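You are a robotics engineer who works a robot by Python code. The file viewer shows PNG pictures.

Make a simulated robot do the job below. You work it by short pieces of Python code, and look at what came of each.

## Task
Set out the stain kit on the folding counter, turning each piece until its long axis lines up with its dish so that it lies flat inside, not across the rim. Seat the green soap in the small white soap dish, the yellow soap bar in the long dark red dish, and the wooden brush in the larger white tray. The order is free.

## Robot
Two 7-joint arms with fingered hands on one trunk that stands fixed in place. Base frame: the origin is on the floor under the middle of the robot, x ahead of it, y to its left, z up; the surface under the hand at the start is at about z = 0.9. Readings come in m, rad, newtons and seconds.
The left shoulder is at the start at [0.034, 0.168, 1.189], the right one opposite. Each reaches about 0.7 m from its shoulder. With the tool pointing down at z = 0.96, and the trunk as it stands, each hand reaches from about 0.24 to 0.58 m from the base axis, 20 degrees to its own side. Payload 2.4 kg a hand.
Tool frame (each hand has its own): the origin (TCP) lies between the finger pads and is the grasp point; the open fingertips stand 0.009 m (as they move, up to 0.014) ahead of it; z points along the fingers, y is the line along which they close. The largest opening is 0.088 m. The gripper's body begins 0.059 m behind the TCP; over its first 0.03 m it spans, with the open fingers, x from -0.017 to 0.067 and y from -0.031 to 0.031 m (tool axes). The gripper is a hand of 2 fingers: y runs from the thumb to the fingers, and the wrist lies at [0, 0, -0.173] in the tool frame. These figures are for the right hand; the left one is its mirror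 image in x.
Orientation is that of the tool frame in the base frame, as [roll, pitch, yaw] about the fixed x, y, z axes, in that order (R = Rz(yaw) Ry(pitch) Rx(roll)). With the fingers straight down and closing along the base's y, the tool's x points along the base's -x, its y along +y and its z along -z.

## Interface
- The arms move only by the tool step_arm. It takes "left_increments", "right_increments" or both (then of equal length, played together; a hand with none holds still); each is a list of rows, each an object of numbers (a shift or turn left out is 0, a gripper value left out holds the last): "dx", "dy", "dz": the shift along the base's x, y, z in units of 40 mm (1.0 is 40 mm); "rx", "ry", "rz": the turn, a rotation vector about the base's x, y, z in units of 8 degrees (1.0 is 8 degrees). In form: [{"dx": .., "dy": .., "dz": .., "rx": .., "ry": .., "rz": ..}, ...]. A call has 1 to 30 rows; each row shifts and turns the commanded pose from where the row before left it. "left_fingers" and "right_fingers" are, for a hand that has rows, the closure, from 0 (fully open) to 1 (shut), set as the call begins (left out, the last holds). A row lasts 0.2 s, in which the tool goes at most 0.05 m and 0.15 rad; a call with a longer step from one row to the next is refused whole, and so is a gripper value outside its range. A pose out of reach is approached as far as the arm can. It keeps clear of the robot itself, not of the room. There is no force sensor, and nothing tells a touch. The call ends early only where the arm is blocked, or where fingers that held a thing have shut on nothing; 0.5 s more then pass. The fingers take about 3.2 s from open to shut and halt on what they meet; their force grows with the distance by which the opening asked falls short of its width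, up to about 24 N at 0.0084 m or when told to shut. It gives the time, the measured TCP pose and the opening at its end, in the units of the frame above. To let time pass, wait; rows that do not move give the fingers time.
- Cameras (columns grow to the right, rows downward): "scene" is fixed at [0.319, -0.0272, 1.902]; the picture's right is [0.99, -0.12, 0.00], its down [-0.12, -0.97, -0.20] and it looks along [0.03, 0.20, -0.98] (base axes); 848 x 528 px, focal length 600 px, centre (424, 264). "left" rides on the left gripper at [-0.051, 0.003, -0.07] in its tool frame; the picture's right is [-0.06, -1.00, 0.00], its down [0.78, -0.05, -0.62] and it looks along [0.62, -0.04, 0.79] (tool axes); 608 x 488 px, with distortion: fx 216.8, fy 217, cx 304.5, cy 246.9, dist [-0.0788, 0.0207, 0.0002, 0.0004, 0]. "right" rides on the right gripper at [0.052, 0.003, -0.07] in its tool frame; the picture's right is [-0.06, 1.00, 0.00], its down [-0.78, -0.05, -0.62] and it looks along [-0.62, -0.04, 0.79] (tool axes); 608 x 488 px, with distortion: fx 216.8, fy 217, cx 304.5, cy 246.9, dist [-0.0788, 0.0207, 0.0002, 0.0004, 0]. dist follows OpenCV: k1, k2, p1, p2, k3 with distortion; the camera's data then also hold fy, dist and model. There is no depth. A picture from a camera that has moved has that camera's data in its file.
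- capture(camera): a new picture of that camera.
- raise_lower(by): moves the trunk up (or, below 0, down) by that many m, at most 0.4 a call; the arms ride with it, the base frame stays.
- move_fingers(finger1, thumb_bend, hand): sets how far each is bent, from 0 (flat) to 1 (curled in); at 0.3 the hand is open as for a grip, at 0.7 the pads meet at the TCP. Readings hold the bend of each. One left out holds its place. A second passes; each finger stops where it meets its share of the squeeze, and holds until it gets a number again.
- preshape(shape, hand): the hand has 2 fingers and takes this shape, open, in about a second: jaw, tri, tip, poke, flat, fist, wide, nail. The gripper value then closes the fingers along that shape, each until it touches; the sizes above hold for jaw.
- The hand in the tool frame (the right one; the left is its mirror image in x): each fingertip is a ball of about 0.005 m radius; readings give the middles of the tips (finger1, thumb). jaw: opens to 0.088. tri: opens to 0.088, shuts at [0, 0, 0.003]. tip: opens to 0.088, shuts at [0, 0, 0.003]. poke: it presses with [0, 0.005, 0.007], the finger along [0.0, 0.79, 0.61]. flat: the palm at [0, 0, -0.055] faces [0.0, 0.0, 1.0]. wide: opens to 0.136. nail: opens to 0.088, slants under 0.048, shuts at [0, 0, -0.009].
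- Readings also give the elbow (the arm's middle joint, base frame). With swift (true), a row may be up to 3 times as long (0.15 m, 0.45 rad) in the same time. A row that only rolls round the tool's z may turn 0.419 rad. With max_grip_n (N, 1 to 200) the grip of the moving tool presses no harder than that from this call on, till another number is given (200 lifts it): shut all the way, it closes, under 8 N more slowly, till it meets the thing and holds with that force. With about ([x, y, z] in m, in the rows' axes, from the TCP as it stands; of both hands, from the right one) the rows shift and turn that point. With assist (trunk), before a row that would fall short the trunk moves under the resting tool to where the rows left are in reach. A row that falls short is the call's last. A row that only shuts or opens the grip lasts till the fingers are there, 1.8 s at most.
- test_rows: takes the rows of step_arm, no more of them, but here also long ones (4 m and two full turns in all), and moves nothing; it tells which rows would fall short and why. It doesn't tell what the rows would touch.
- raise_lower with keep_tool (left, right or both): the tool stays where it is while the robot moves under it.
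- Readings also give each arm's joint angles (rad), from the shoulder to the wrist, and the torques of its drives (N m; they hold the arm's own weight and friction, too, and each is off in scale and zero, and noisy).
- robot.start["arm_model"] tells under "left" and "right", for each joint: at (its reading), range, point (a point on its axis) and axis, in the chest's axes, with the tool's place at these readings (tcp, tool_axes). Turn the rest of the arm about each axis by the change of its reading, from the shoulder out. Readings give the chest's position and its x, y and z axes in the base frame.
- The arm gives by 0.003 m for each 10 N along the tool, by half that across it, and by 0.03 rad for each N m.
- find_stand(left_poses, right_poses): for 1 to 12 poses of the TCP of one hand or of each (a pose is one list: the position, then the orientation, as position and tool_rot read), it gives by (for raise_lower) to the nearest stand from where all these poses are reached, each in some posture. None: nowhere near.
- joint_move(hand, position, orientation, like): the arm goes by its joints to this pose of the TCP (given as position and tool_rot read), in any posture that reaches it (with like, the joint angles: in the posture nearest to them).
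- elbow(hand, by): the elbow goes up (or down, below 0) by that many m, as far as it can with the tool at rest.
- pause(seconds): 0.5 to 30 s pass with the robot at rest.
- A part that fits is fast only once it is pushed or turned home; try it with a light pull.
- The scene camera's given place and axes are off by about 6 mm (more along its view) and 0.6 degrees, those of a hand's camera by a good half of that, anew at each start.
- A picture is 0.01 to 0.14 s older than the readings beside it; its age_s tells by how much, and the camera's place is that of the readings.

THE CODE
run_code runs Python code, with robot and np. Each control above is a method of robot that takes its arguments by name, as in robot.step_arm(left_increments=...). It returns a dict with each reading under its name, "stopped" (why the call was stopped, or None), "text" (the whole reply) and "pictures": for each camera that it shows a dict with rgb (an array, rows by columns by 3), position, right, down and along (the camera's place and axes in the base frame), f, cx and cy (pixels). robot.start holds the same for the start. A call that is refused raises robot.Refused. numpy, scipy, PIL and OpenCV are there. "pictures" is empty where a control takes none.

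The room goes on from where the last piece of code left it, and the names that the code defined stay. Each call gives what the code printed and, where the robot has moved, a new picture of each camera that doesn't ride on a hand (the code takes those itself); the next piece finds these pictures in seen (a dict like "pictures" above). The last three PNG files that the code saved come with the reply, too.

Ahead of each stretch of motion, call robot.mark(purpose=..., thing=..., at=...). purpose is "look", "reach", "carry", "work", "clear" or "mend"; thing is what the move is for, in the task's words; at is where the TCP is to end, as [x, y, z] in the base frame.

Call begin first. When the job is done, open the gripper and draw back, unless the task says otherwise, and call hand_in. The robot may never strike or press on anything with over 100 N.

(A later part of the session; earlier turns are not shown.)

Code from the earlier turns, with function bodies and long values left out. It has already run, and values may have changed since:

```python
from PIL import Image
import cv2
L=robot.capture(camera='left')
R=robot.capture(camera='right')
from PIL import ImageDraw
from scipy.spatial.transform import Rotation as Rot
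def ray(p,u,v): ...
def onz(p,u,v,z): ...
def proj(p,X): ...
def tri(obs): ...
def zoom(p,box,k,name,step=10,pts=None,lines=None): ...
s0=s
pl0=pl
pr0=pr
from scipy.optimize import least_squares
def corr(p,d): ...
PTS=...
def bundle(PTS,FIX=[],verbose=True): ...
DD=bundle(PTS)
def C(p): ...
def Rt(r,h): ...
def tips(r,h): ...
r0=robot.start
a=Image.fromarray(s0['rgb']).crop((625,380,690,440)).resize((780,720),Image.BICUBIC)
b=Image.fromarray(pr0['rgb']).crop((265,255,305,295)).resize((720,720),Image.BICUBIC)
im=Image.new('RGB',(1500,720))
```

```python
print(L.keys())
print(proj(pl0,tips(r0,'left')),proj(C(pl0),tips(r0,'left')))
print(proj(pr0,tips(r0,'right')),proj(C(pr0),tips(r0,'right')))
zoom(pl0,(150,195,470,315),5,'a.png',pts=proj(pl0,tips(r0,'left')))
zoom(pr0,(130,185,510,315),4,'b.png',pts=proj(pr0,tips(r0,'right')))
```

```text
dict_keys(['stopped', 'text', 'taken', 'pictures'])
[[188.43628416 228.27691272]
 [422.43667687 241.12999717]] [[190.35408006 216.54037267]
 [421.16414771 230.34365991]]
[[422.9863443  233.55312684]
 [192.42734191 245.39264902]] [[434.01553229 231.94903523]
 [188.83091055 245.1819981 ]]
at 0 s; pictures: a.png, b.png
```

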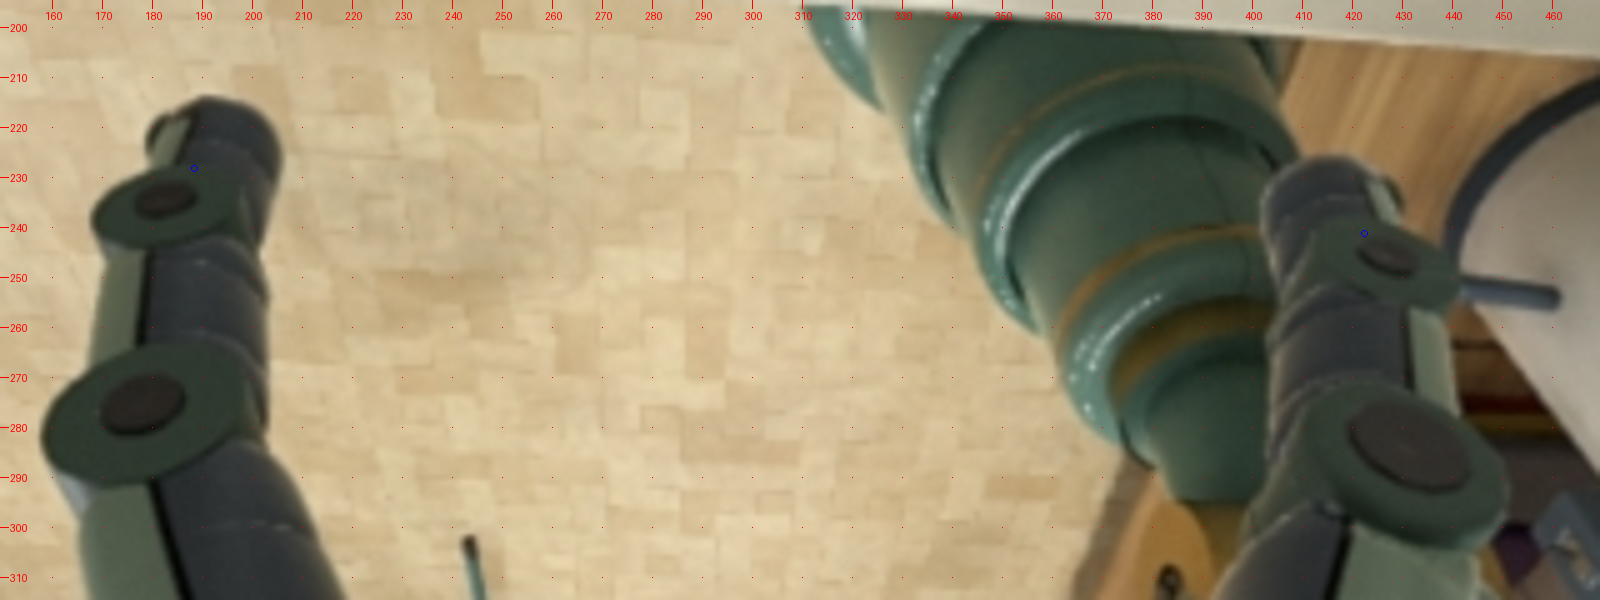

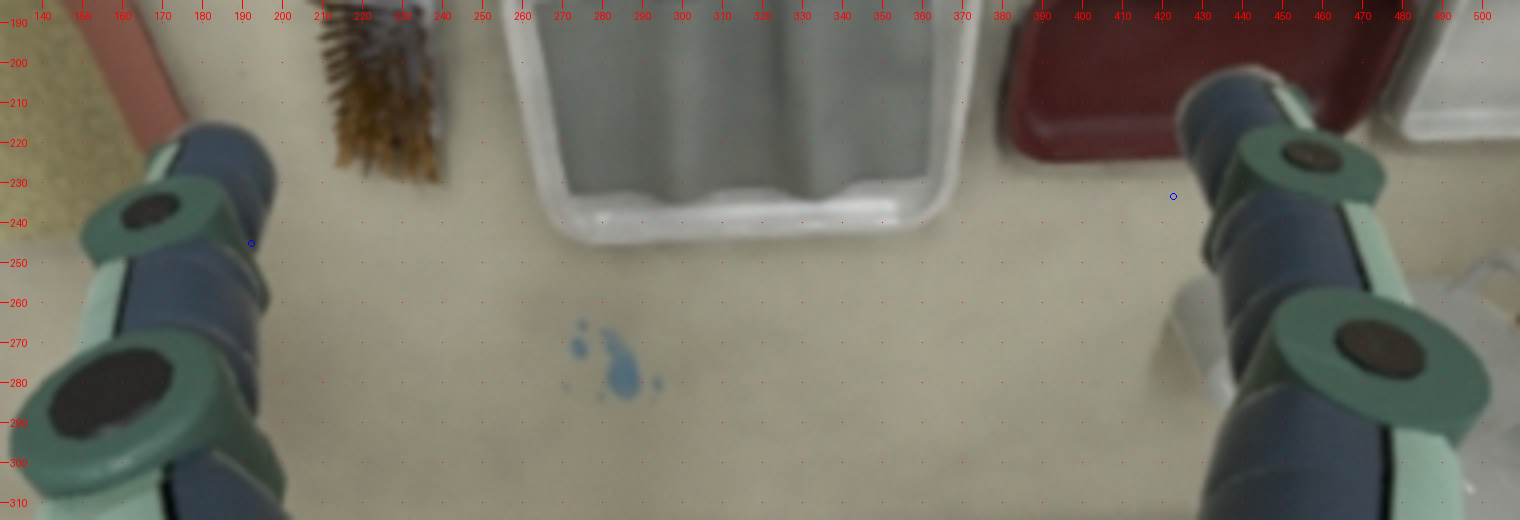

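```python
tl=tips(r0,'left');tr=tips(r0,'right')
FIX=[(s0,445.4,185.3,tl[1],1.0),(s0,448.5,345.7,tr[0],1.0),
(pl0,193,226.5,tl[0],2),(pl0,415,238,tl[1],2),(pr0,440,216,tr[0],2),(pr0,183,229.5,tr[1],2)]
PTS['z_st1']=[(s0,664.3,392.6),(pr0,293.9,280.5)]
PTS['z_st2']=[(s0,649.3,422.7),(pr0,274.4,271.6)]
PTS['z_st3']=[(s0,637.6,421.4),(pr0,275.1,265.8)]
DD=bundle(PTS,FIX)
for p,u,v,P,_ in FIX: print(np.round(proj(C(p),P)[0]-[u,v],1))
def ortho(p,z,xr,yr,res=0.0005,grid=0.02):
    xs=np.arange(xr[0],xr[1],res);ys=np.arange(yr[1],yr[0],-res)
    X,Y=np.meshgrid(xs,ys);P=np.stack([X.ravel(),Y.ravel(),np.full(X.size,z)],1)
    q=C(p);d=P-q['position'];c=np.stack([d@q['right'],d@q['down'],d@q['along']],1)
    x=c[:,0]/c[:,2];y=c[:,1]/c[:,2]
    if 'dist' in q:
        k1,k2,p1,p2,k3=q['dist'];r2=x*x+y*y;f=1+k1*r2+k2*r2*r2
        x,y=x*f+2*p1*x*y+p2*(r2+2*x*x),y*f+p1*(r2+2*y*y)+2*p2*x*y
    u=x*q['f']+q['cx'];v=y*q.get('fy',q['f'])+q['cy'];u[c[:,2]<=0]=-10
    im=Image.fromarray(cv2.remap(p['rgb'],u.reshape(X.shape).astype('f4'),v.reshape(X.shape).astype('f4'),cv2.INTER_CUBIC))
    d=ImageDraw.Draw(im)
    gx=np.arange(np.ceil(xr[0]/grid)*grid,xr[1],grid);gy=np.arange(np.ceil(yr[0]/grid)*grid,yr[1],grid)
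    for a in gx:
        d.text(((a-xr[0])/res-10,2),'%.2f'%a,fill=(255,0,0))
        for b in gy:
            U,V=(a-xr[0])/res,(yr[1]-b)/res;d.line([(U-2,V),(U+2,V)],fill=(255,0,0));d.line([(U,V-2),(U,V+2)],fill=(255,0,0))
    for b in gy:d.text((2,(yr[1]-b)/res-5),'%.2f'%b,fill=(255,0,0))
    return im
def side(ims,name):
    W=sum(i.width for i in ims);H=max(i.height for i in ims);o=Image.new('RGB',(W,H));x=0
    for i in ims:o.paste(i,(x,0));x+=i.width
    o.save(name)
side([ortho(p,0.92,(0.29,0.57),(0.08,0.47)) for p in (s0,pl0,pr0)],'a.png')
side([ortho(p,0.92,(0.32,0.60),(-0.24,0.11)) for p in (s0,pl0,pr0)],'b.png')
```

```text
cost 12.508973262041632 z 0.8970756465239381 0.003752070825391095
[[ 2.9 -4.5 -6.1]
 [ 0.4  1.4 -5. ]
 [-1.1  5.8  9.2]] [[ 0.33 -0.05  0.19]
 [ 0.07  0.13 -0.19]
 [-0.08 -0.1   0.04]]
L [0.3647 0.2053 0.9263] [0.0011 0.0011 0.0024] [[-0.3, 0.1], [-0.1, 0.1], [-0.0, 0.4]]
Y [0.3616 0.1496 0.9267] [0.0011 0.0011 0.0023] [[0.2, -0.2], [0.1, -0.0], [-0.1, -0.2]]
z_corner [0.2826 0.4585 0.897 ] [0.002  0.0026 0.0038] [[0.2, 0.1], [-0.2, 0.2]]
z_st1 [ 0.7131 -0.0774  0.8971] [0.0034 0.0019 0.0038] [[0.0, 0.0], [0.0, -0.0]]
z_st2 [ 0.6789 -0.1214  0.8971] [0.0033 0.002  0.0038] [[0.1, 0.0], [0.1, -0.1]]
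c1 [0.4563 0.0661 0.9018] [0.0013 0.0012 0.0027] [[-0.3, 0.0], [0.1, -0.2], [0.1, -0.2]]
c2 [0.5629 0.0737 0.902 ] [0.0025 0.0015 0.0049] [[-0.1, -0.3], [-0.3, 0.1]]
c3 [ 0.5631 -0.1083  0.9037] [0.003  0.0019 0.0054] [[-0.1, 0.3], [0.3, 0.1]]
c4 [ 0.4584 -0.1091  0.9056] [0.0025 0.002  0.007 ] [[0.0, -0.1], [-0.1, -0.0]]
z_st3 [ 0.6603 -0.117   0.8971] [0.0032 0.002  0.0038] [[0.0, 0.0], [0.1, -0.0]]
[-0.1 -0.9]
[0.8 0.3]
[ 0.2 -0.7]
[0.1 0.9]
[-0.8  0.4]
[0.7 0.7]
at 0 s; pictures: a.png, b.png
```

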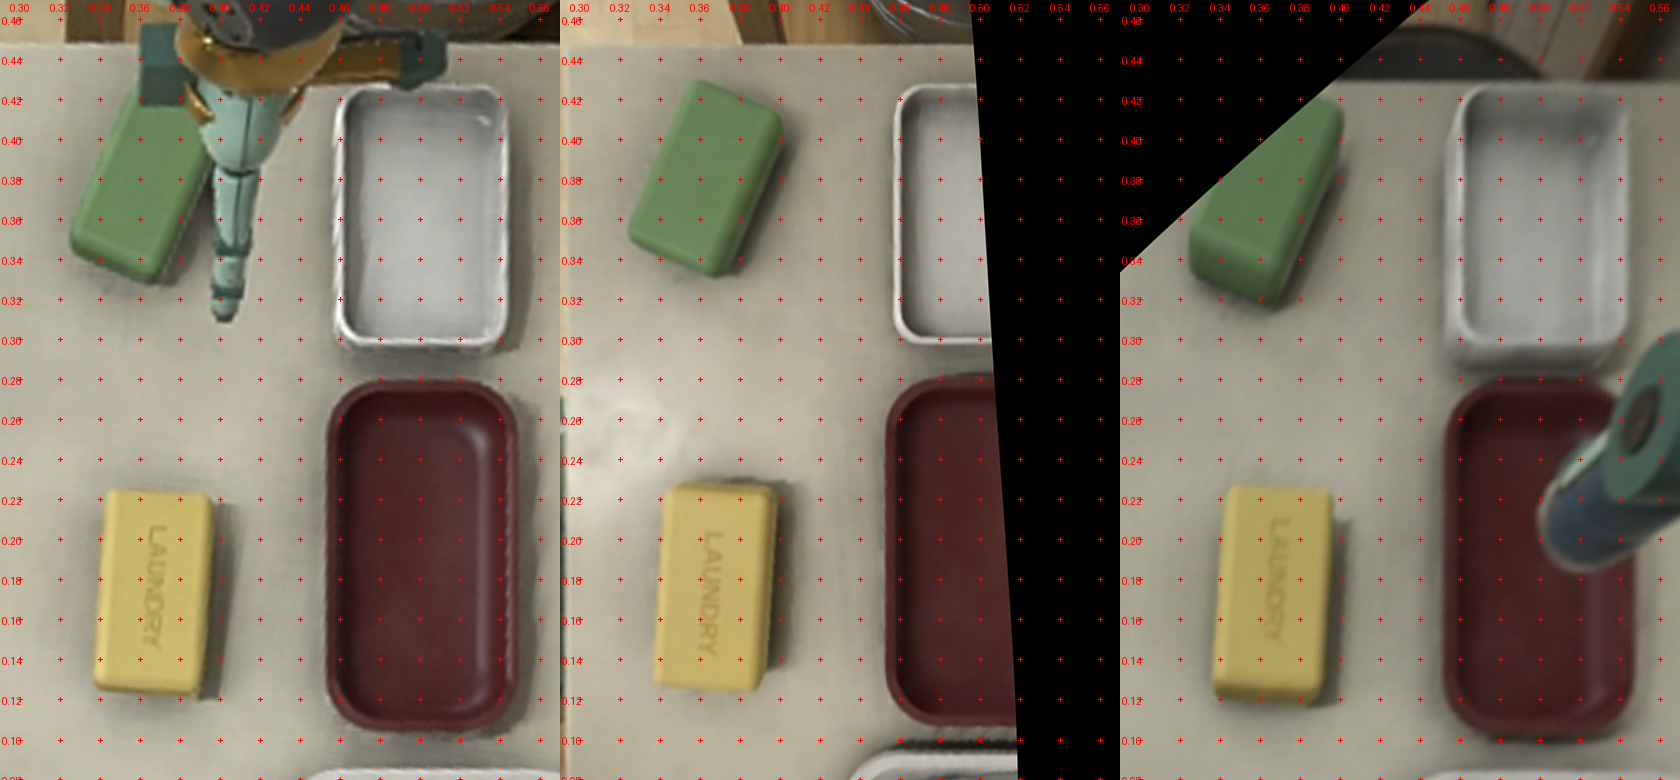

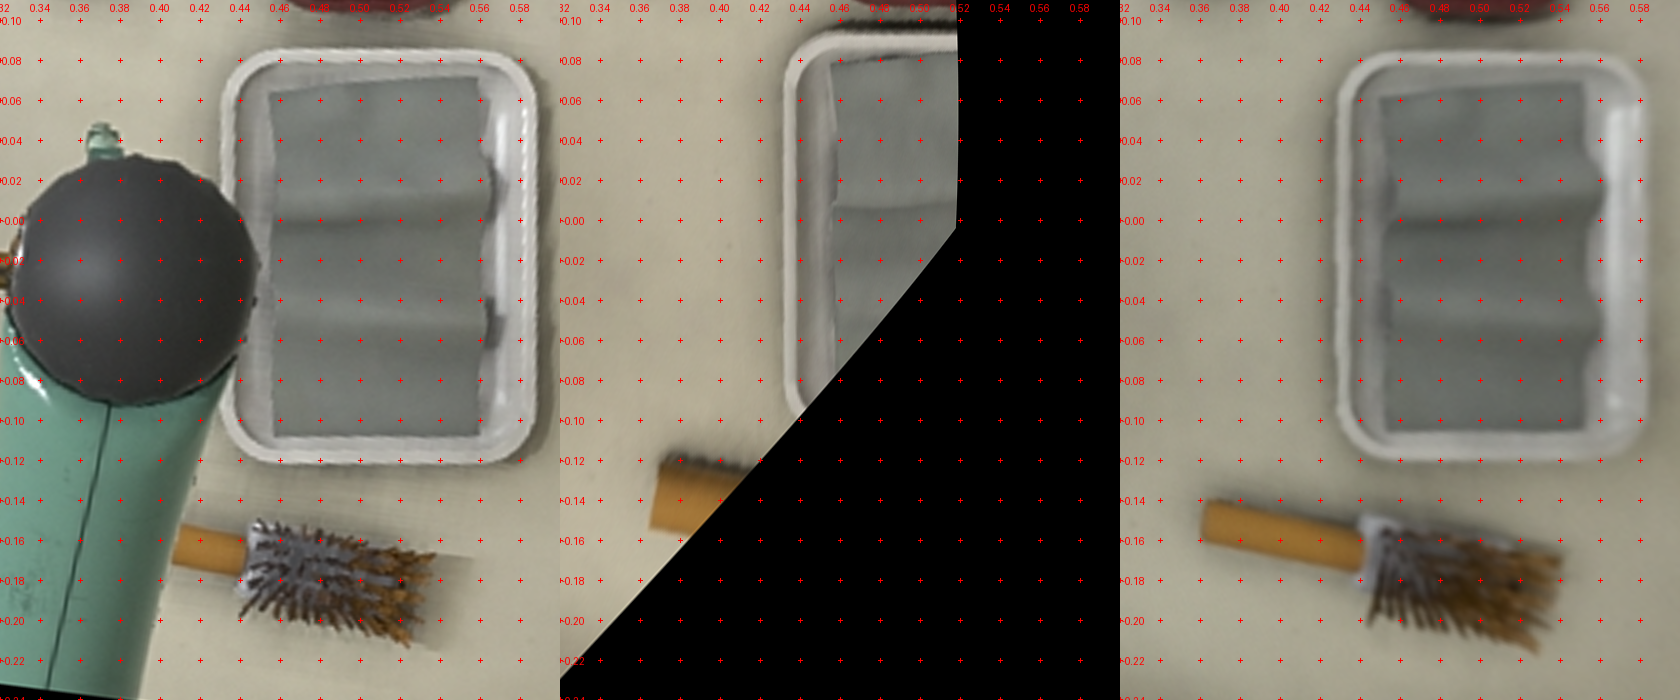

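```python
cur=r0
def Rdown(a):  # a: turn (deg) about base z from the start attitude
    return Rot.from_euler('z',a,degrees=True)*Rot.from_matrix(np.diag([-1.,1,-1]))
def mkrows(h,wps,a1,vmax=0.04,wmax=7.5,turn=(0,1),rnd=0.03,start=None,nmin=2,R1=None):
    p0=np.array(cur[h+'_position']) if start is None else np.array(start[0])
    R0=Rot.from_euler('xyz',cur[h+'_tool_rot']) if start is None else Rdown(start[1])
    P=[p0]+[np.array(w,float) for w in wps];path=[P[0]]
    for i in range(1,len(P)-1):
        a=P[i-1]-P[i];b=P[i+1]-P[i];la,lb=np.linalg.norm(a),np.linalg.norm(b)
        A=P[i]+a/la*min(rnd,la*.5);B=P[i]+b/lb*min(rnd,lb*.5)
        for t in np.linspace(0,1,12):path.append((1-t)**2*A+2*t*(1-t)*P[i]+t*t*B)
    path.append(P[-1]);path=np.array(path)
    S=np.r_[0,np.cumsum(np.linalg.norm(np.diff(path,axis=0),axis=1)+1e-9)]
    rv=((Rdown(a1) if R1 is None else R1)*R0.inv()).as_rotvec()
    for n in range(nmin,31):
        t=np.linspace(0,1,n+1);k=0.25
        u=np.where(t<k,t*t/(2*k),np.where(t>1-k,(1-k)-(1-t)**2/(2*k),t-k/2))/(1-k)
        Q=np.stack([np.interp(u*S[-1],S,path[:,j]) for j in range(3)],1)
        w=np.clip((u-turn[0])/(turn[1]-turn[0]),0,1)
        dq=np.diff(Q,axis=0);dw=np.diff(w)[:,None]*np.degrees(rv)
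        if np.linalg.norm(dq,axis=1).max()<=vmax and np.linalg.norm(dw,axis=1).max()<=wmax:break
    return [dict(zip(['dx','dy','dz','rx','ry','rz'],map(float,np.r_[a/0.04,b/8]))) for a,b in zip(dq,dw)]
def show(r,h):
    R=Rot.from_euler('xyz',r[h+'_tool_rot'])*Rdown(0).inv()
    print(h,'t',r['time'],'pos',r[h+'_position'],'rpy',np.round(R.as_euler('xyz',degrees=True),1),'w',r[h+'_gripper_width'],'stopped',r['stopped'],'\n  q',r[h+'_joint angles'],'tau',r[h+'_joint torques'],'tips',r[h+'_fingertips'])
def go(h,rows,f=None,**k):
    global cur
    kw={h+'_increments':rows}
    if f is not None: kw[h+'_fingers']=f
    r=robot.step_arm(**kw,**k);cur={**cur,**r};show(cur,h);return r
def cap(c):
    p=robot.capture(camera=c)['pictures'][c];p['cam']=c;return p
def pose(p,a): return list(p)+list(Rdown(a).as_euler('xyz'))
print('jug handle',tri([(C(s0),560,126),(C(pr0),529,267)]),onz(C(s0),558,128,1.02))
rows=mkrows('left',[(0.3625,0.380,0.985)],67)
print(len(rows),robot.test_rows(left_increments=rows)['text'])
print(robot.find_stand(left_poses=[pose((.3625,.38,.917),67),pose((.5,.363,.92),90),pose((.5,.363,.99),90),pose((.365,.174,.917),86),pose((.5,.193,.92),90)],right_poses=[pose((.43,-.163,.91),-11),pose((.51,0,.92),-90),pose((.51,0,1.0),-90)])['text'])
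```

```text
jug handle (array([0.59320488, 0.36350637, 1.00405532]), [0.0006, 0.0006]) [0.58421677 0.35405939 1.02      ]
12 every row is in reach
left fingertips at the last pose, as now bent (base frame): [[0.315, 0.398, 0.984], [0.407, 0.359, 0.984]]
by: None
at 0 s; pictures: scene
```

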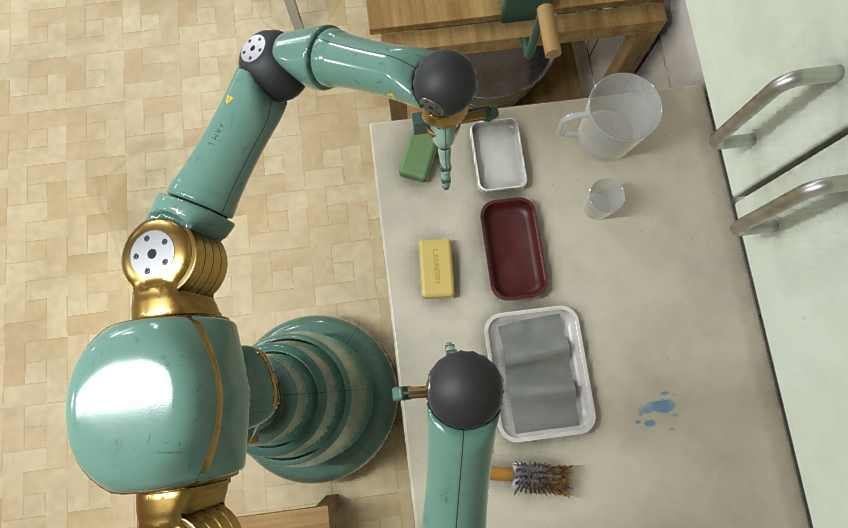

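```python
def longrows(h,poses):
    p=np.array(cur[h+'_position']);R=Rot.from_euler('xyz',cur[h+'_tool_rot']);rows=[]
    for q,a in poses:
        R1=a if isinstance(a,Rot) else Rdown(a)
        rows.append(dict(zip(['dx','dy','dz','rx','ry','rz'],map(float,np.r_[(np.array(q)-p)/.04,np.degrees((R1*R.inv()).as_rotvec())/8]))));p=np.array(q);R=R1
    return rows
def test(h,poses): return robot.test_rows(**{h+'_increments':longrows(h,poses)})['text']
for h,p,a in [('left',(.3625,.38,.917),67),('left',(.5,.363,.92),90),('left',(.5,.363,.97),90),('left',(.365,.174,.917),86),('left',(.5,.193,.92),90),('right',(.43,-.163,.91),-11),('right',(.51,0,.92),-90),('right',(.51,-.036,.92),90),('right',(.49,-.036,.92),90)]:
    print(h,p,a,robot.find_stand(**{h+'_poses':[pose(p,a)]})['text'],'|',test(h,[(p,a)]),'\n')
```

```text
left (0.3625, 0.38, 0.917) 67 by: 0.0 | every row is in reach
left fingertips at the last pose, as now bent (base frame): [[0.316, 0.398, 0.916], [0.407, 0.359, 0.916]] 

left (0.5, 0.363, 0.92) 90 by: -0.1 | every row is in reach
left fingertips at the last pose, as now bent (base frame): [[0.449, 0.362, 0.919], [0.548, 0.362, 0.919]] 

left (0.5, 0.363, 0.97) 90 by: None | every row is in reach
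left fingertips at the last pose, as now bent (base frame): [[0.449, 0.362, 0.969], [0.548, 0.362, 0.969]] 

left (0.365, 0.174, 0.917) 86 by: 0.0 | every row is in reach
left fingertips at the last pose, as now bent (base frame): [[0.314, 0.176, 0.916], [0.413, 0.169, 0.916]] 

left (0.5, 0.193, 0.92) 90 by: -0.1 | every row is in reach
left fingertips at the last pose, as now bent (base frame): [[0.449, 0.192, 0.919], [0.548, 0.192, 0.919]] 

right (0.43, -0.163, 0.91) -11 by: 0.0 | every row is in reach
right fingertips at the last pose, as now bent (base frame): [[0.438, -0.117, 0.906], [0.419, -0.213, 0.907]] 

right (0.51, 0, 0.92) -90 by: -0.1 | every row is in reach
right fingertips at the last pose, as now bent (base frame): [[0.557, -0.002, 0.916], [0.459, -0.002, 0.917]] 

right (0.51, -0.036, 0.92) 90 by: -0.1 | every row is in reach
right fingertips at the last pose, as now bent (base frame): [[0.459, -0.038, 0.916], [0.557, -0.038, 0.917]] 

right (0.49, -0.036, 0.92) 90 by: -0.1 | every row is in reach
right fingertips at the last pose, as now bent (base frame): [[0.439, -0.038, 0.916], [0.537, -0.038, 0.917]]
at 0 s; pictures: scene
```

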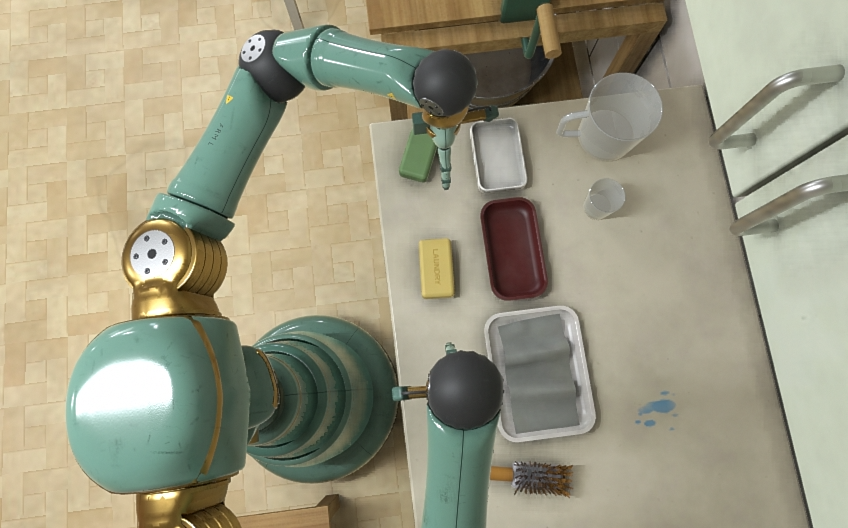

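```python
t=test('left',[((.3625,.38,.985),67),((.3625,.38,.917),67),((.3625,.38,.97),67),((.503,.365,.97),90),((.503,.365,.918),90),((.5,.363,.98),90),((.365,.174,.98),86),((.365,.174,.917),86),((.365,.174,.97),86),((.501,.193,.97),90),((.501,.193,.918),90)])
print(t)
if t.startswith('every'):
    robot.mark(purpose='reach',thing='green soap',at=[0.3625,0.380,0.917])
    r=go('left',mkrows('left',[(0.3625,0.380,1.02),(0.3625,0.380,0.975)],67,turn=(0,0.95)),f=0.12)
    pl1=cap('left');r1=dict(cur)
    Image.fromarray(pl1['rgb']).resize((1216,976),Image.LANCZOS).save('l.png')
    side([ortho(p,0.927,(0.29,0.44),(0.30,0.46),res=0.0003,grid=0.01) for p in (pl0,pl1)],'a.png')
    print(r['text'])
```

```text
every row is in reach
left fingertips at the last pose, as now bent (base frame): [[0.45, 0.192, 0.917], [0.549, 0.192, 0.917]]
left t 3.6 pos [0.3603, 0.3788, 0.9772] rpy [ 0.3  0.1 67.1] w 0.0767 stopped None 
  q [1.466, 1.374, -1.511, 1.681, -1.614, 1.478, -0.093] tau [5.66, 1.75, 3.36, -0.12, 0.03, 0.08, -0.04] tips [[-0.0002, 0.0443, 0.0032], [0.0007, -0.0435, 0.0031]]
time: 3.6
left_position: [0.3603, 0.3788, 0.9772]
left_tool_rot: [3.136, -0.001, -1.97]
left_gripper_width: 0.0767
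left_shape: jaw
left_bend: [0.35, 0.35]
left_fingertips: [[-0.0002, 0.0443, 0.0032], [0.0007, -0.0435, 0.0031]]
left_joint angles: [1.466, 1.374, -1.511, 1.681, -1.614, 1.478, -0.093]
left_joint torques: [5.66, 1.75, 3.36, -0.12, 0.03, 0.08, -0.04]
left_elbow: [0.1135, 0.4265, 1.1767]
right_position: [0.3559, -0.0268, 1.2037]
right_tool_rot: [-3.138, -0.002, -3.14]
right_gripper_width: 0.088
right_shape: jaw
right_bend: [0.3, 0.3]
right_fingertips: [[-0.0005, 0.0492, 0.0037], [-0.0001, -0.0488, 0.0028]]
right_joint angles: [1.888, 0.368, -1.194, 1.634, 1.869, -2.012, -0.192]
right_joint torques: [10.2, -0.16, 3.0, -0.43, -0.03, -0.09, -0.08]
right_elbow: [0.2852, -0.2427, 1.264]
left joints allow a turn about the tool's z of: [2.793, -2.967]
trunk travel left (down, up): [-0.418, 0.432]
chest position: [0.0179, 0.0009, 1.1886]
chest axes: [[0.9982, -0.0001, -0.0595], [0.0, 1.0, -0.0013], [0.0595, 0.0013, 0.9982]]
at 4 s; pictures: scene, l.png, a.png
```

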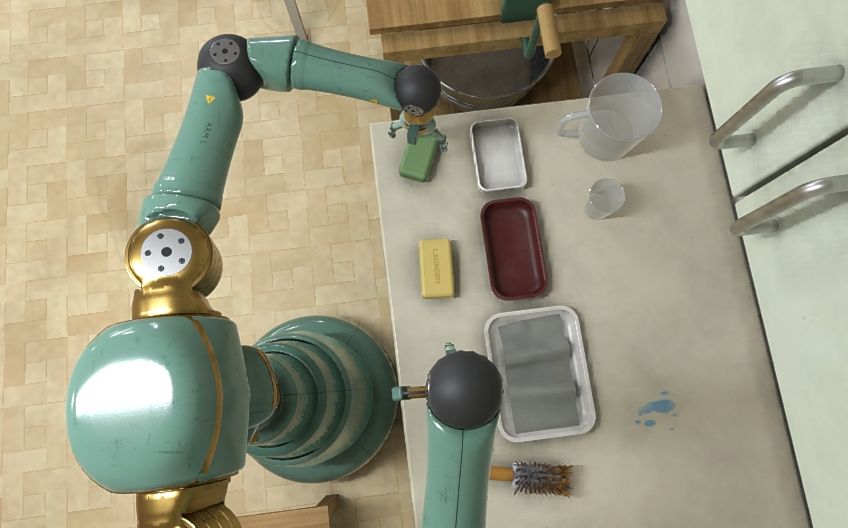

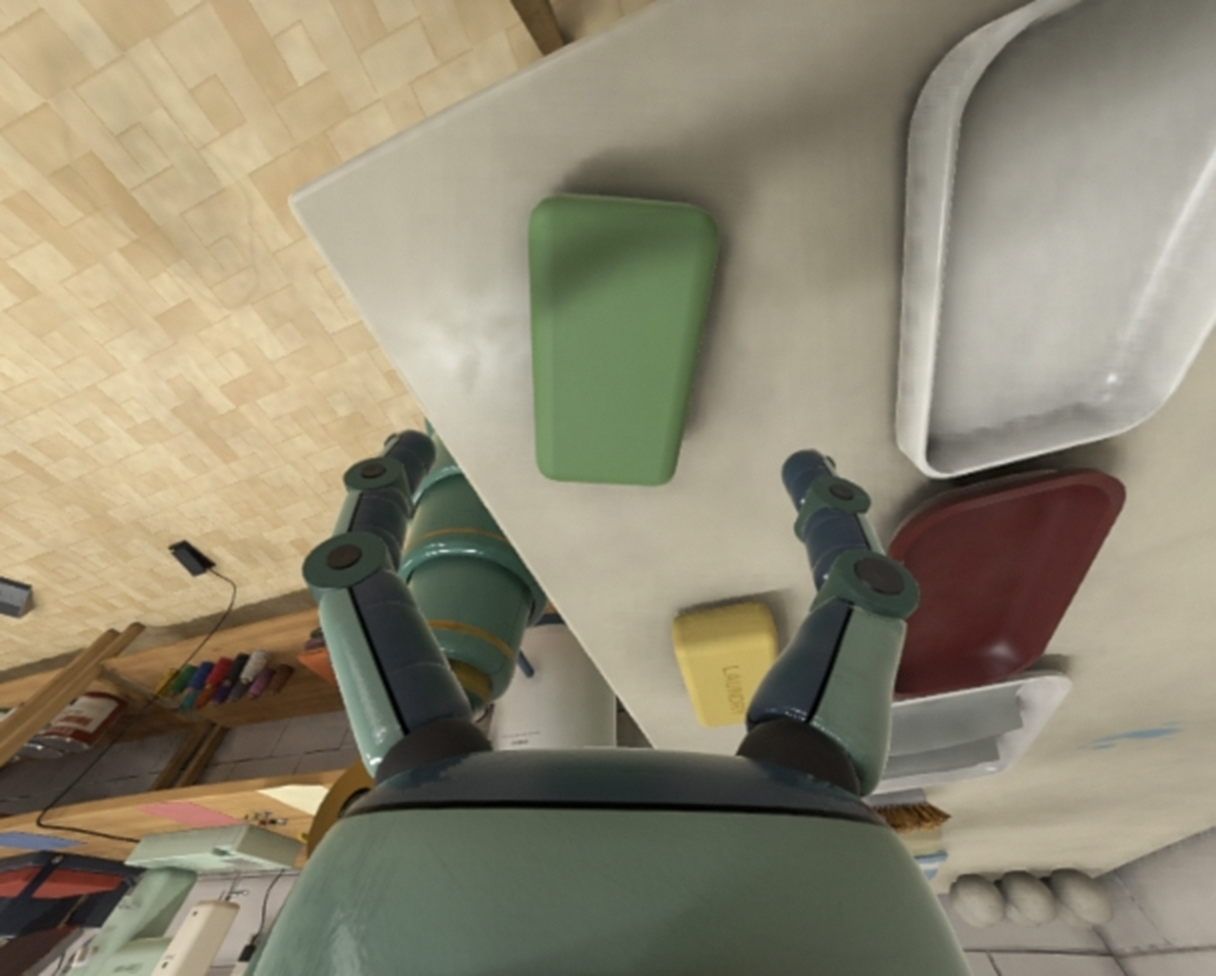

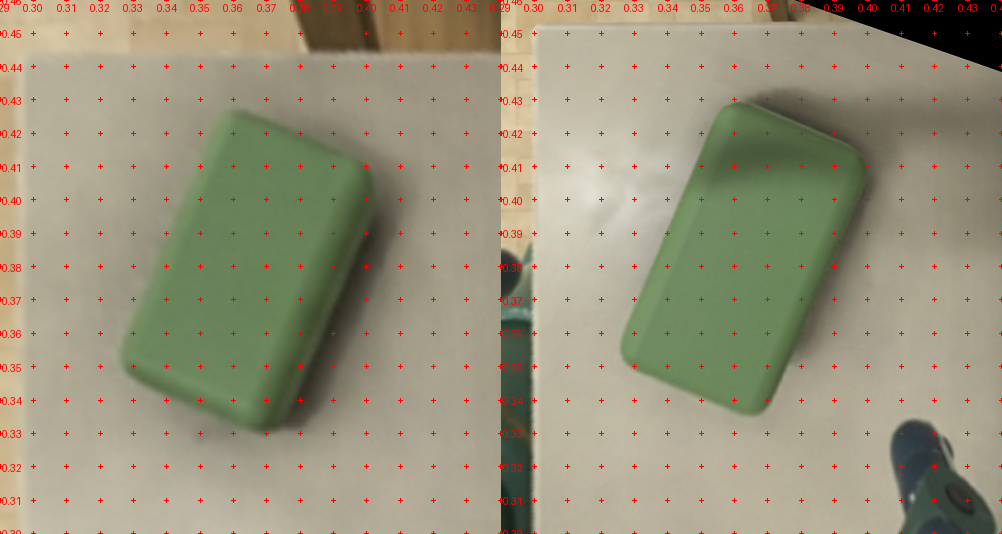

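```python
PTS['z_corner'].append((pl1,144.3,100.2))
PTS['z_st2'].append((pl1,552,372.5))
DD=bundle(PTS,FIX)
s1=seen['scene'];s1['cam']='scene'
side([ortho(p,0.922,(0.43,0.57),(0.24,0.45),res=0.0003,grid=0.01) for p in (s1,pl0,pl1,pr0)],'a.png')
side([ortho(p,0.924,(0.30,0.43),(0.31,0.45),res=0.0003,grid=0.01) for p in (s1,pl0,pl1,pr0)],'b.png')
zoom(pl1,(520,345,608,390),12,'c.png',pts=[(552,372.5)])
```

```text
cost 13.641537672369504 z 0.8985289764311851 0.0015808943895648775
[[ 2.2 -4.6 -4.8]
 [ 0.5  1.4 -5. ]
 [-1.2  5.7  9.1]] [[ 0.32  0.01  0.11]
 [ 0.07  0.14 -0.05]
 [-0.18 -0.02  0.02]]
L [0.3648 0.205  0.9273] [0.0008 0.0008 0.0022] [[-0.4, 0.1], [-0.1, 0.1], [-0.1, 0.4]]
Y [0.3617 0.1494 0.9277] [0.0008 0.0009 0.002 ] [[0.1, -0.2], [0.1, -0.1], [-0.0, -0.2]]
z_corner [0.2831 0.457  0.8985] [0.001  0.0008 0.0016] [[0.4, 0.2], [0.0, 0.7], [0.1, -0.1]]
z_st1 [ 0.7129 -0.0767  0.8985] [0.0025 0.0017 0.0017] [[-0.0, 0.0], [0.0, 0.0]]
z_st2 [ 0.6792 -0.1205  0.8985] [0.0023 0.0018 0.0016] [[0.2, -0.1], [0.1, -0.0], [-0.2, 0.1]]
c1 [0.4561 0.0661 0.9034] [0.0011 0.0011 0.0021] [[-0.5, 0.0], [0.2, -0.4], [0.1, -0.3]]
c2 [0.5629 0.0739 0.9032] [0.0022 0.0014 0.0045] [[-0.2, -0.3], [-0.3, 0.1]]
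c3 [ 0.5633 -0.1078  0.9046] [0.0026 0.0017 0.0046] [[-0.1, 0.3], [0.3, 0.1]]
c4 [ 0.4589 -0.1086  0.9062] [0.0022 0.0018 0.006 ] [[0.0, -0.1], [-0.1, -0.0]]
z_st3 [ 0.6602 -0.1162  0.8985] [0.0023 0.0018 0.0017] [[-0.0, 0.0], [0.1, 0.0]]
at 4 s; pictures: a.png, b.png, c.png
```

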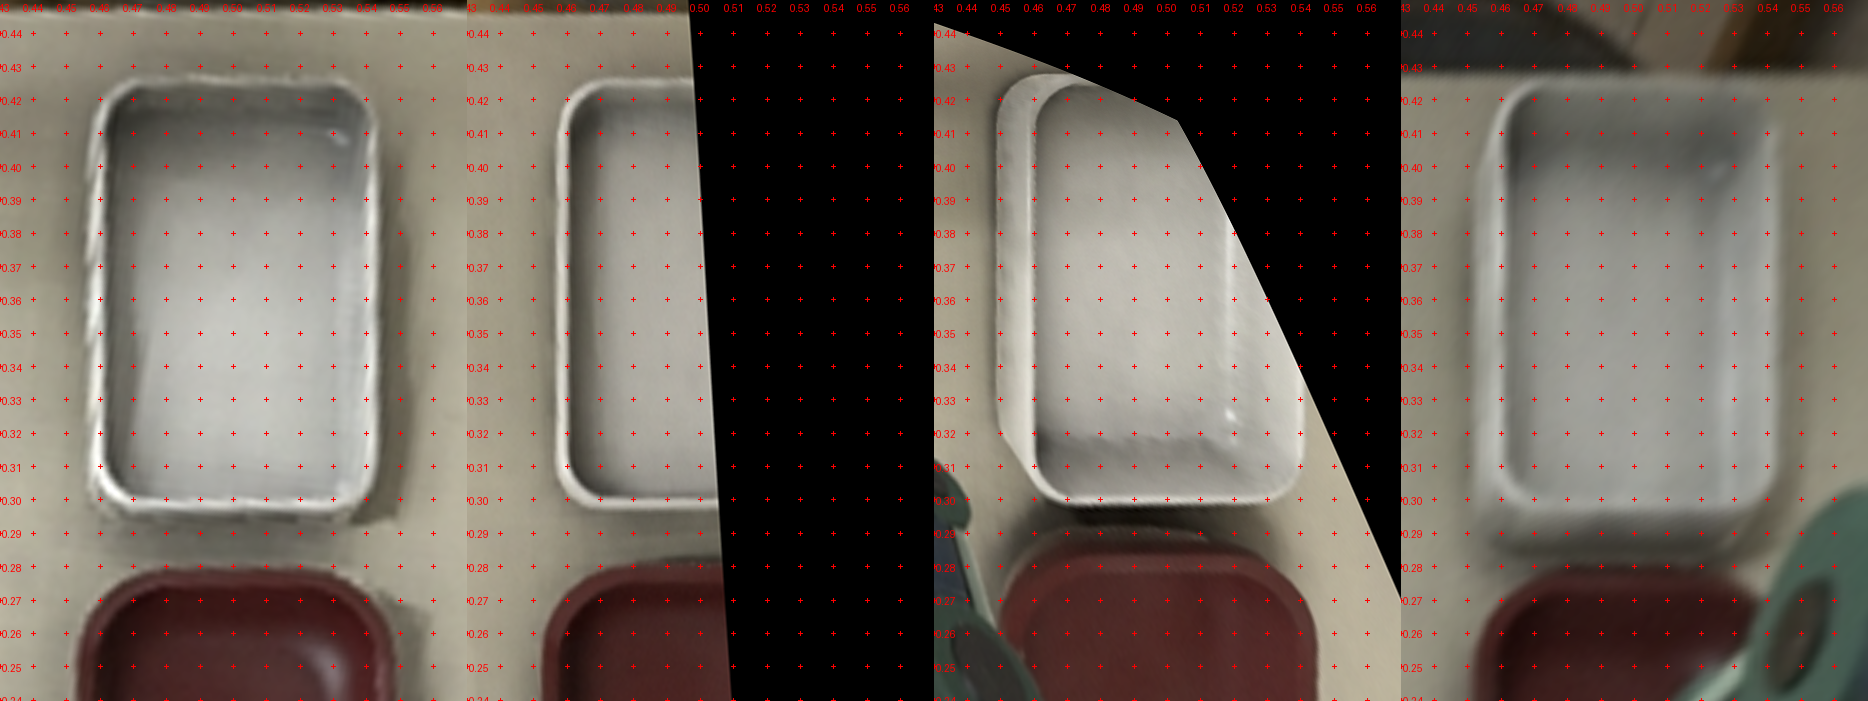

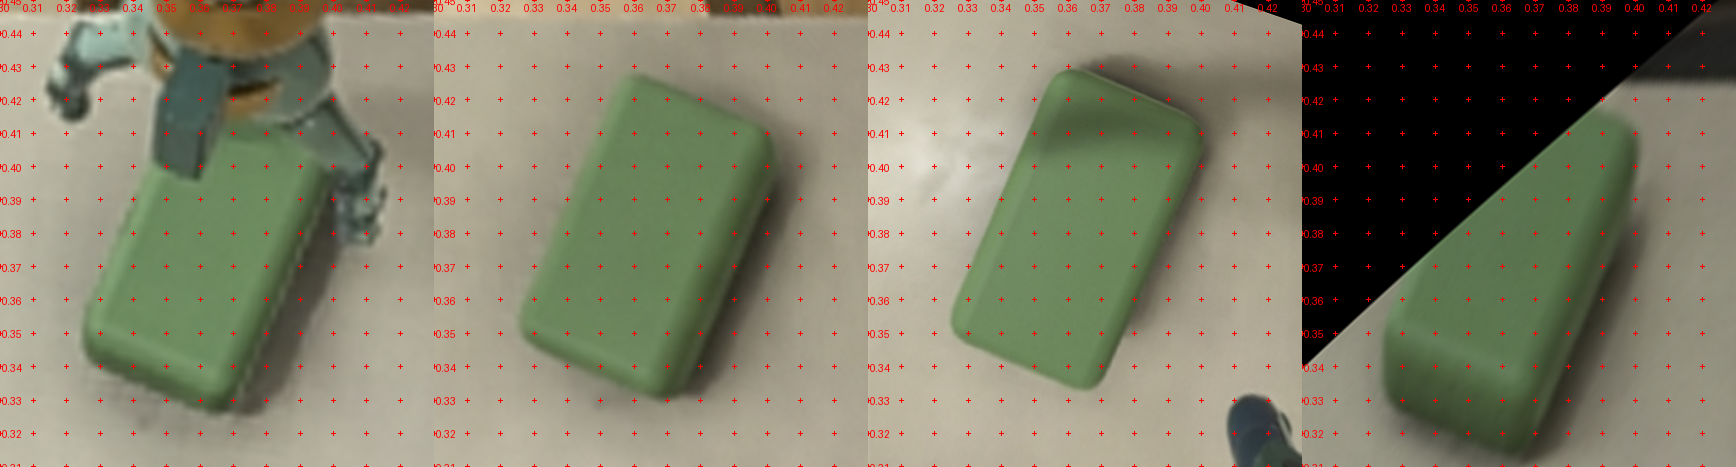

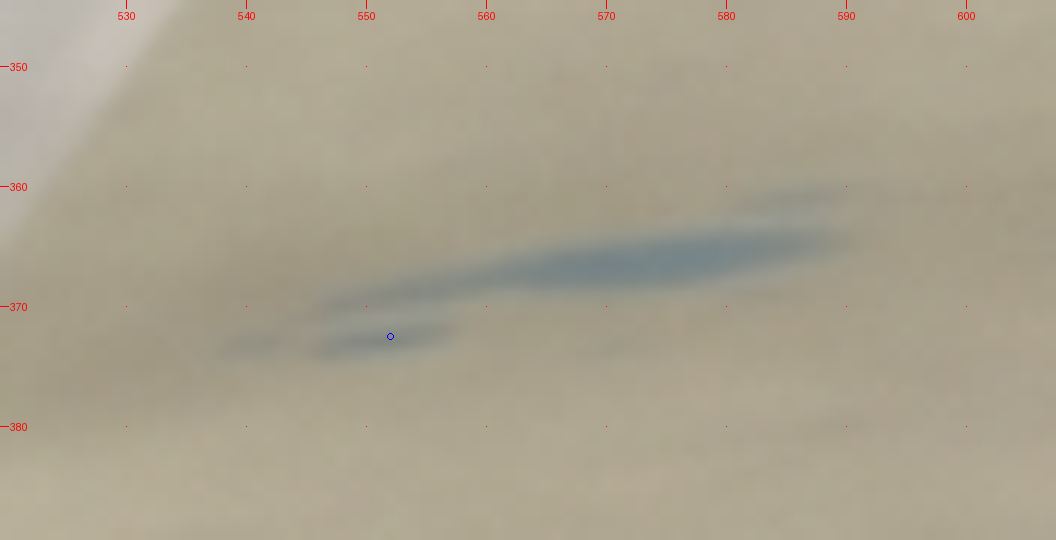

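```python
robot.mark(purpose='reach',thing='green soap',at=[0.3625,0.381,0.919])
r=go('left',mkrows('left',[(0.3625,0.381,0.919)],67,vmax=0.02))
if r['stopped'] is None and np.linalg.norm(np.array(r['left_position'])-[0.3625,0.381,0.919])<0.005:
    r=go('left',[{}],f=1.0,max_grip_n=16)
pl2=cap('left');r2=dict(cur)
Image.fromarray(pl2['rgb']).resize((1216,976),Image.LANCZOS).save('l.png')
```

```text
left t 4.9 pos [0.3625, 0.3813, 0.9177] rpy [-0.1 -0.1 67. ] w 0.0767 stopped None 
  q [1.333, 1.326, -1.562, 1.611, -1.658, 1.293, -0.105] tau [5.0, 2.84, 3.07, 0.18, -0.03, -0.05, -0.03] tips [[-0.0002, 0.0443, 0.0032], [0.0007, -0.0435, 0.0031]]
left t 6.8 pos [0.3625, 0.3812, 0.9176] rpy [ 0.  -0.1 67. ] w 0.0447 stopped None 
  q [1.333, 1.326, -1.562, 1.611, -1.658, 1.293, -0.105] tau [5.6, 2.6, 3.37, 0.07, 0.03, 0.04, -0.03] tips [[0.0003, 0.0262, 0.0032], [0.0001, -0.0304, 0.003]]
at 7 s; pictures: scene, l.png
```

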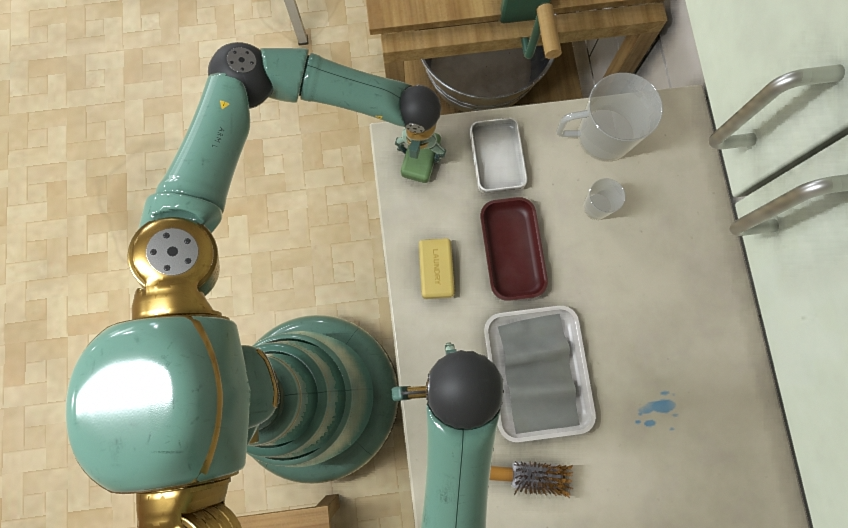

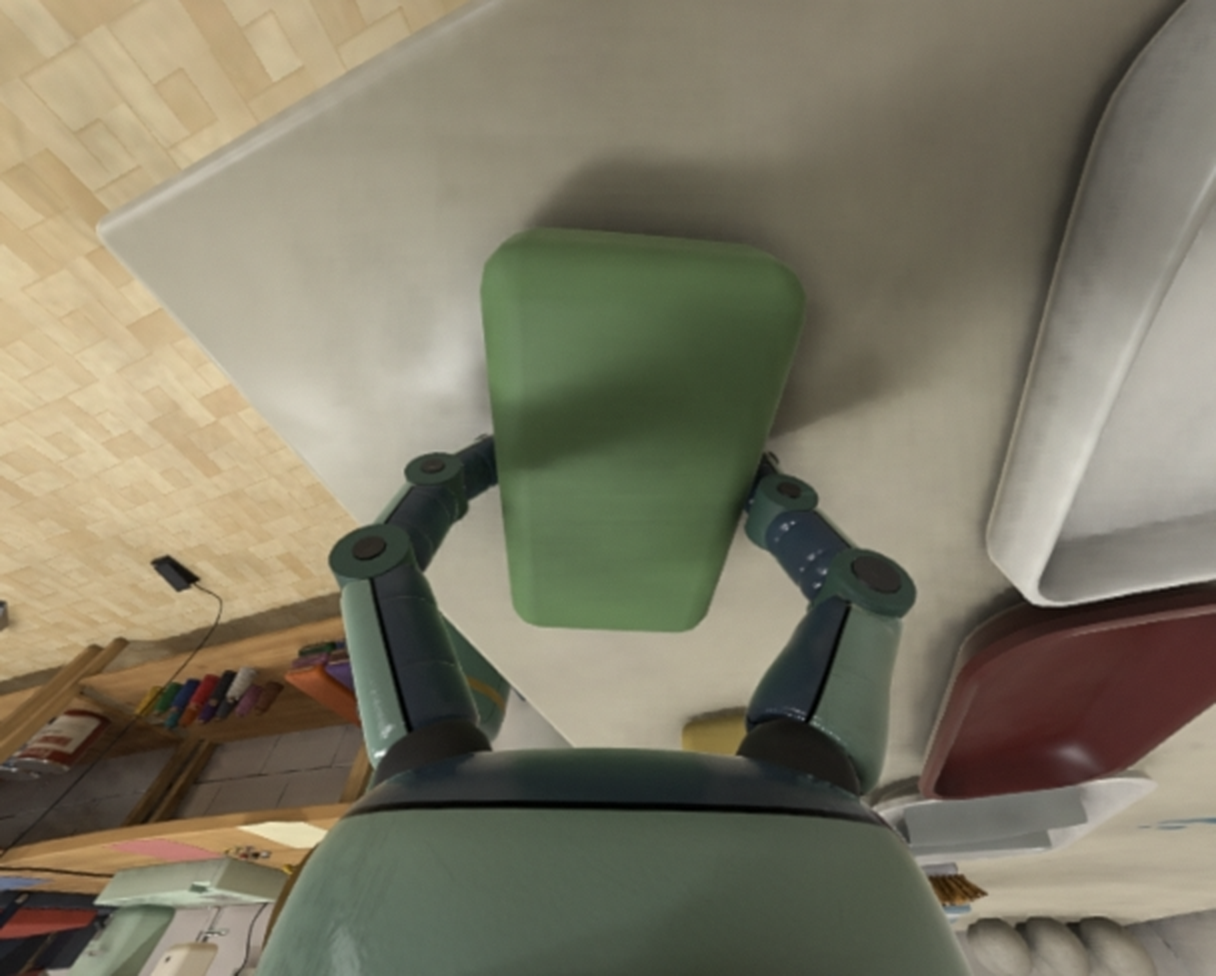

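```python
robot.mark(purpose='carry',thing='green soap',at=[0.498,0.3625,0.921])
r=go('left',mkrows('left',[(0.3625,0.381,0.972),(0.498,0.3625,0.972),(0.498,0.3625,0.952)],90,vmax=0.03,turn=(0.12,0.85)))
pl3=cap('left');r3=dict(cur)
Image.fromarray(pl3['rgb']).resize((1216,976),Image.LANCZOS).save('l.png')
dz=r3['left_position'][2]-r2['left_position'][2]
side([ortho(pl3,0.922,(0.43,0.57),(0.27,0.45),res=0.0003,grid=0.01),ortho(pl3,0.924+dz,(0.43,0.57),(0.27,0.45),res=0.0003,grid=0.01)],'a.png')
```

```text
left t 9.5 pos [0.5, 0.3632, 0.9526] rpy [-0.  -0.2 90.2] w 0.0449 stopped None 
  q [1.463, 0.763, -1.491, 0.766, -1.635, 1.459, 0.003] tau [10.18, 1.37, 2.34, 0.13, 0.01, 0.03, 0.0] tips [[0.0003, 0.0262, 0.0032], [0.0001, -0.0304, 0.003]]
at 10 s; pictures: scene, l.png, a.png
```

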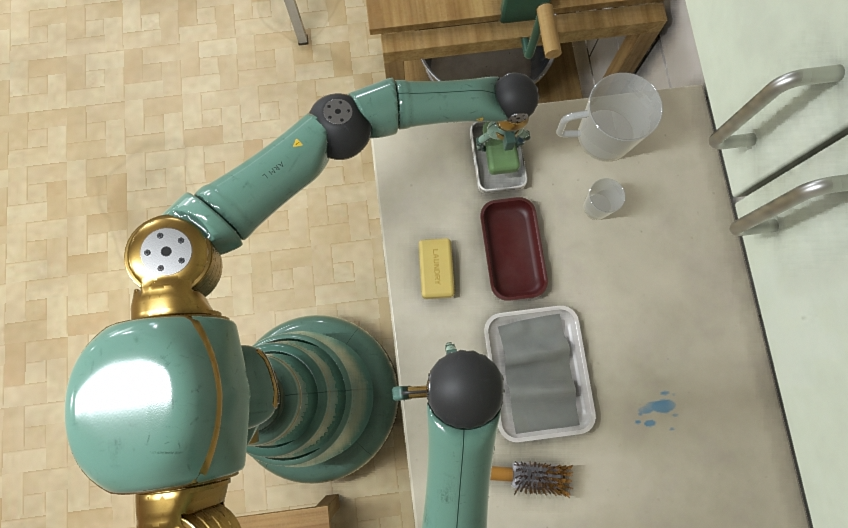

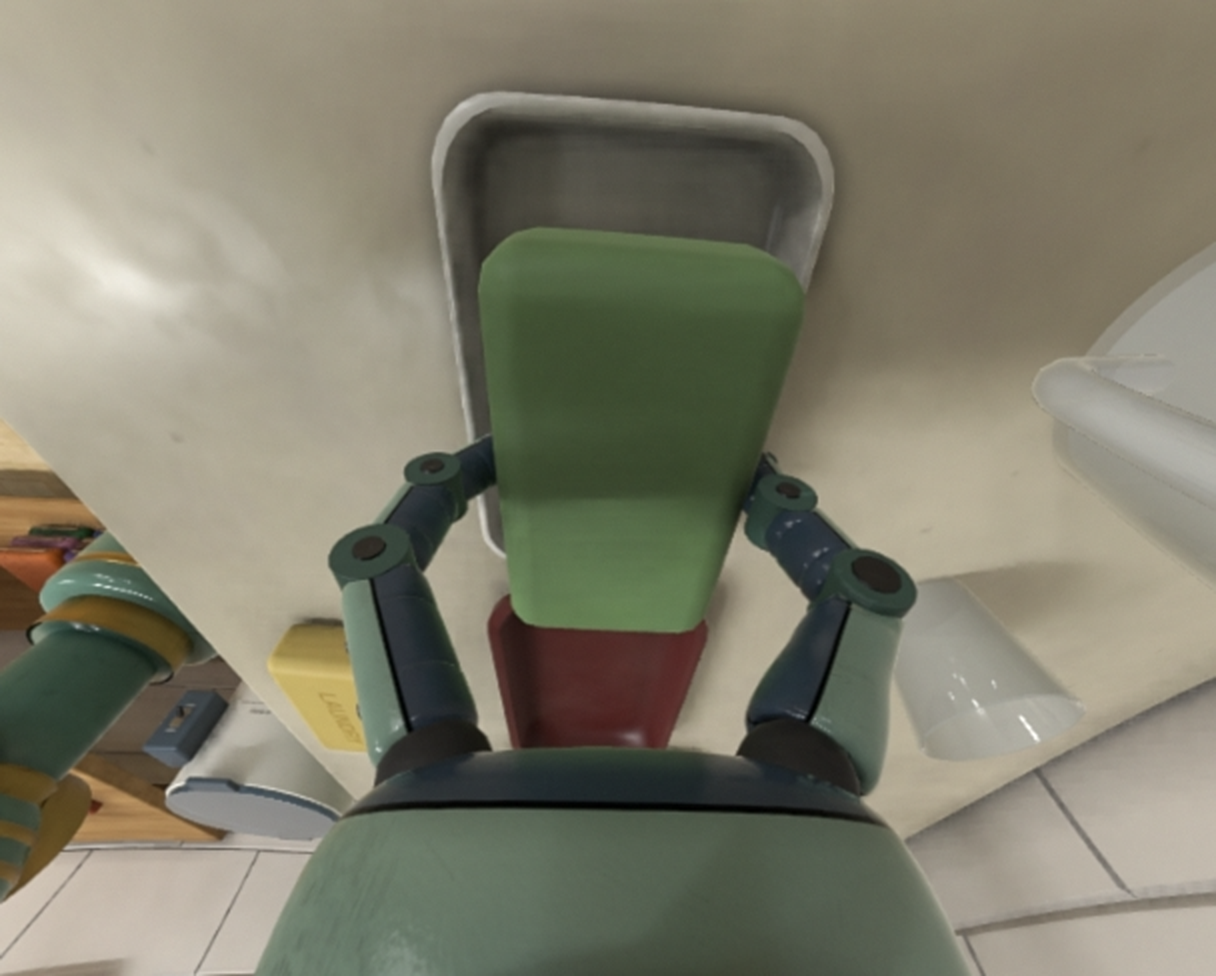

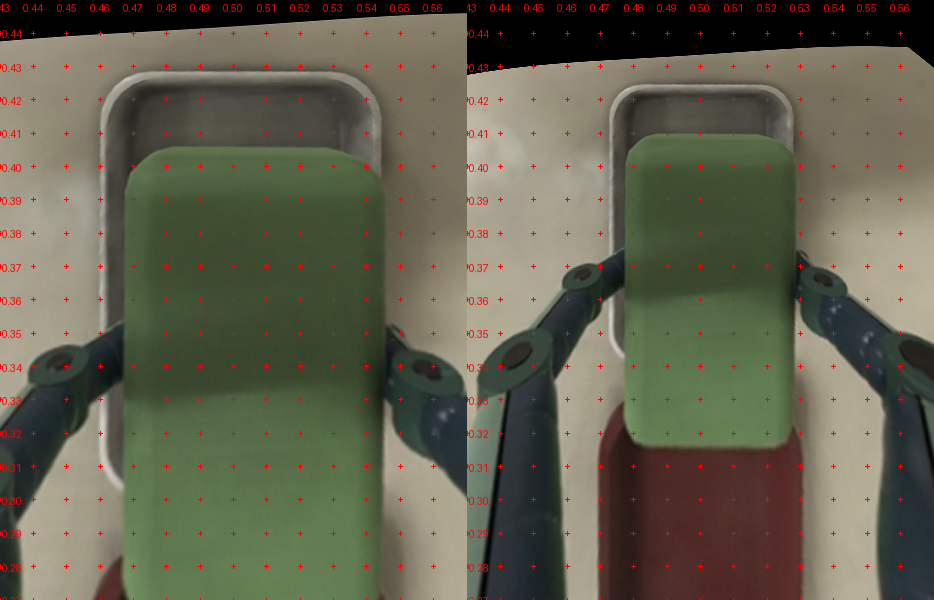

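```python
robot.mark(purpose='carry',thing='green soap',at=[0.5005,0.363,0.921])
r=go('left',mkrows('left',[(0.5005,0.363,0.921)],90,vmax=0.011))
pl4=cap('left');r4=dict(cur)
Image.fromarray(pl4['rgb']).resize((1216,976),Image.LANCZOS).save('l.png')
side([ortho(pl4,0.922,(0.43,0.57),(0.27,0.45),res=0.0003,grid=0.01)],'a.png')
```

```text
left t 10.8 pos [0.5005, 0.3618, 0.923] rpy [-0.  -0.2 90.1] w 0.0449 stopped None 
  q [1.398, 0.712, -1.489, 0.679, -1.632, 1.391, -0.035] tau [10.0, 1.36, 2.33, -0.04, 0.05, -0.06, -0.04] tips [[0.0003, 0.0262, 0.0032], [0.0001, -0.0304, 0.003]]
at 11 s; pictures: scene, l.png, a.png
```

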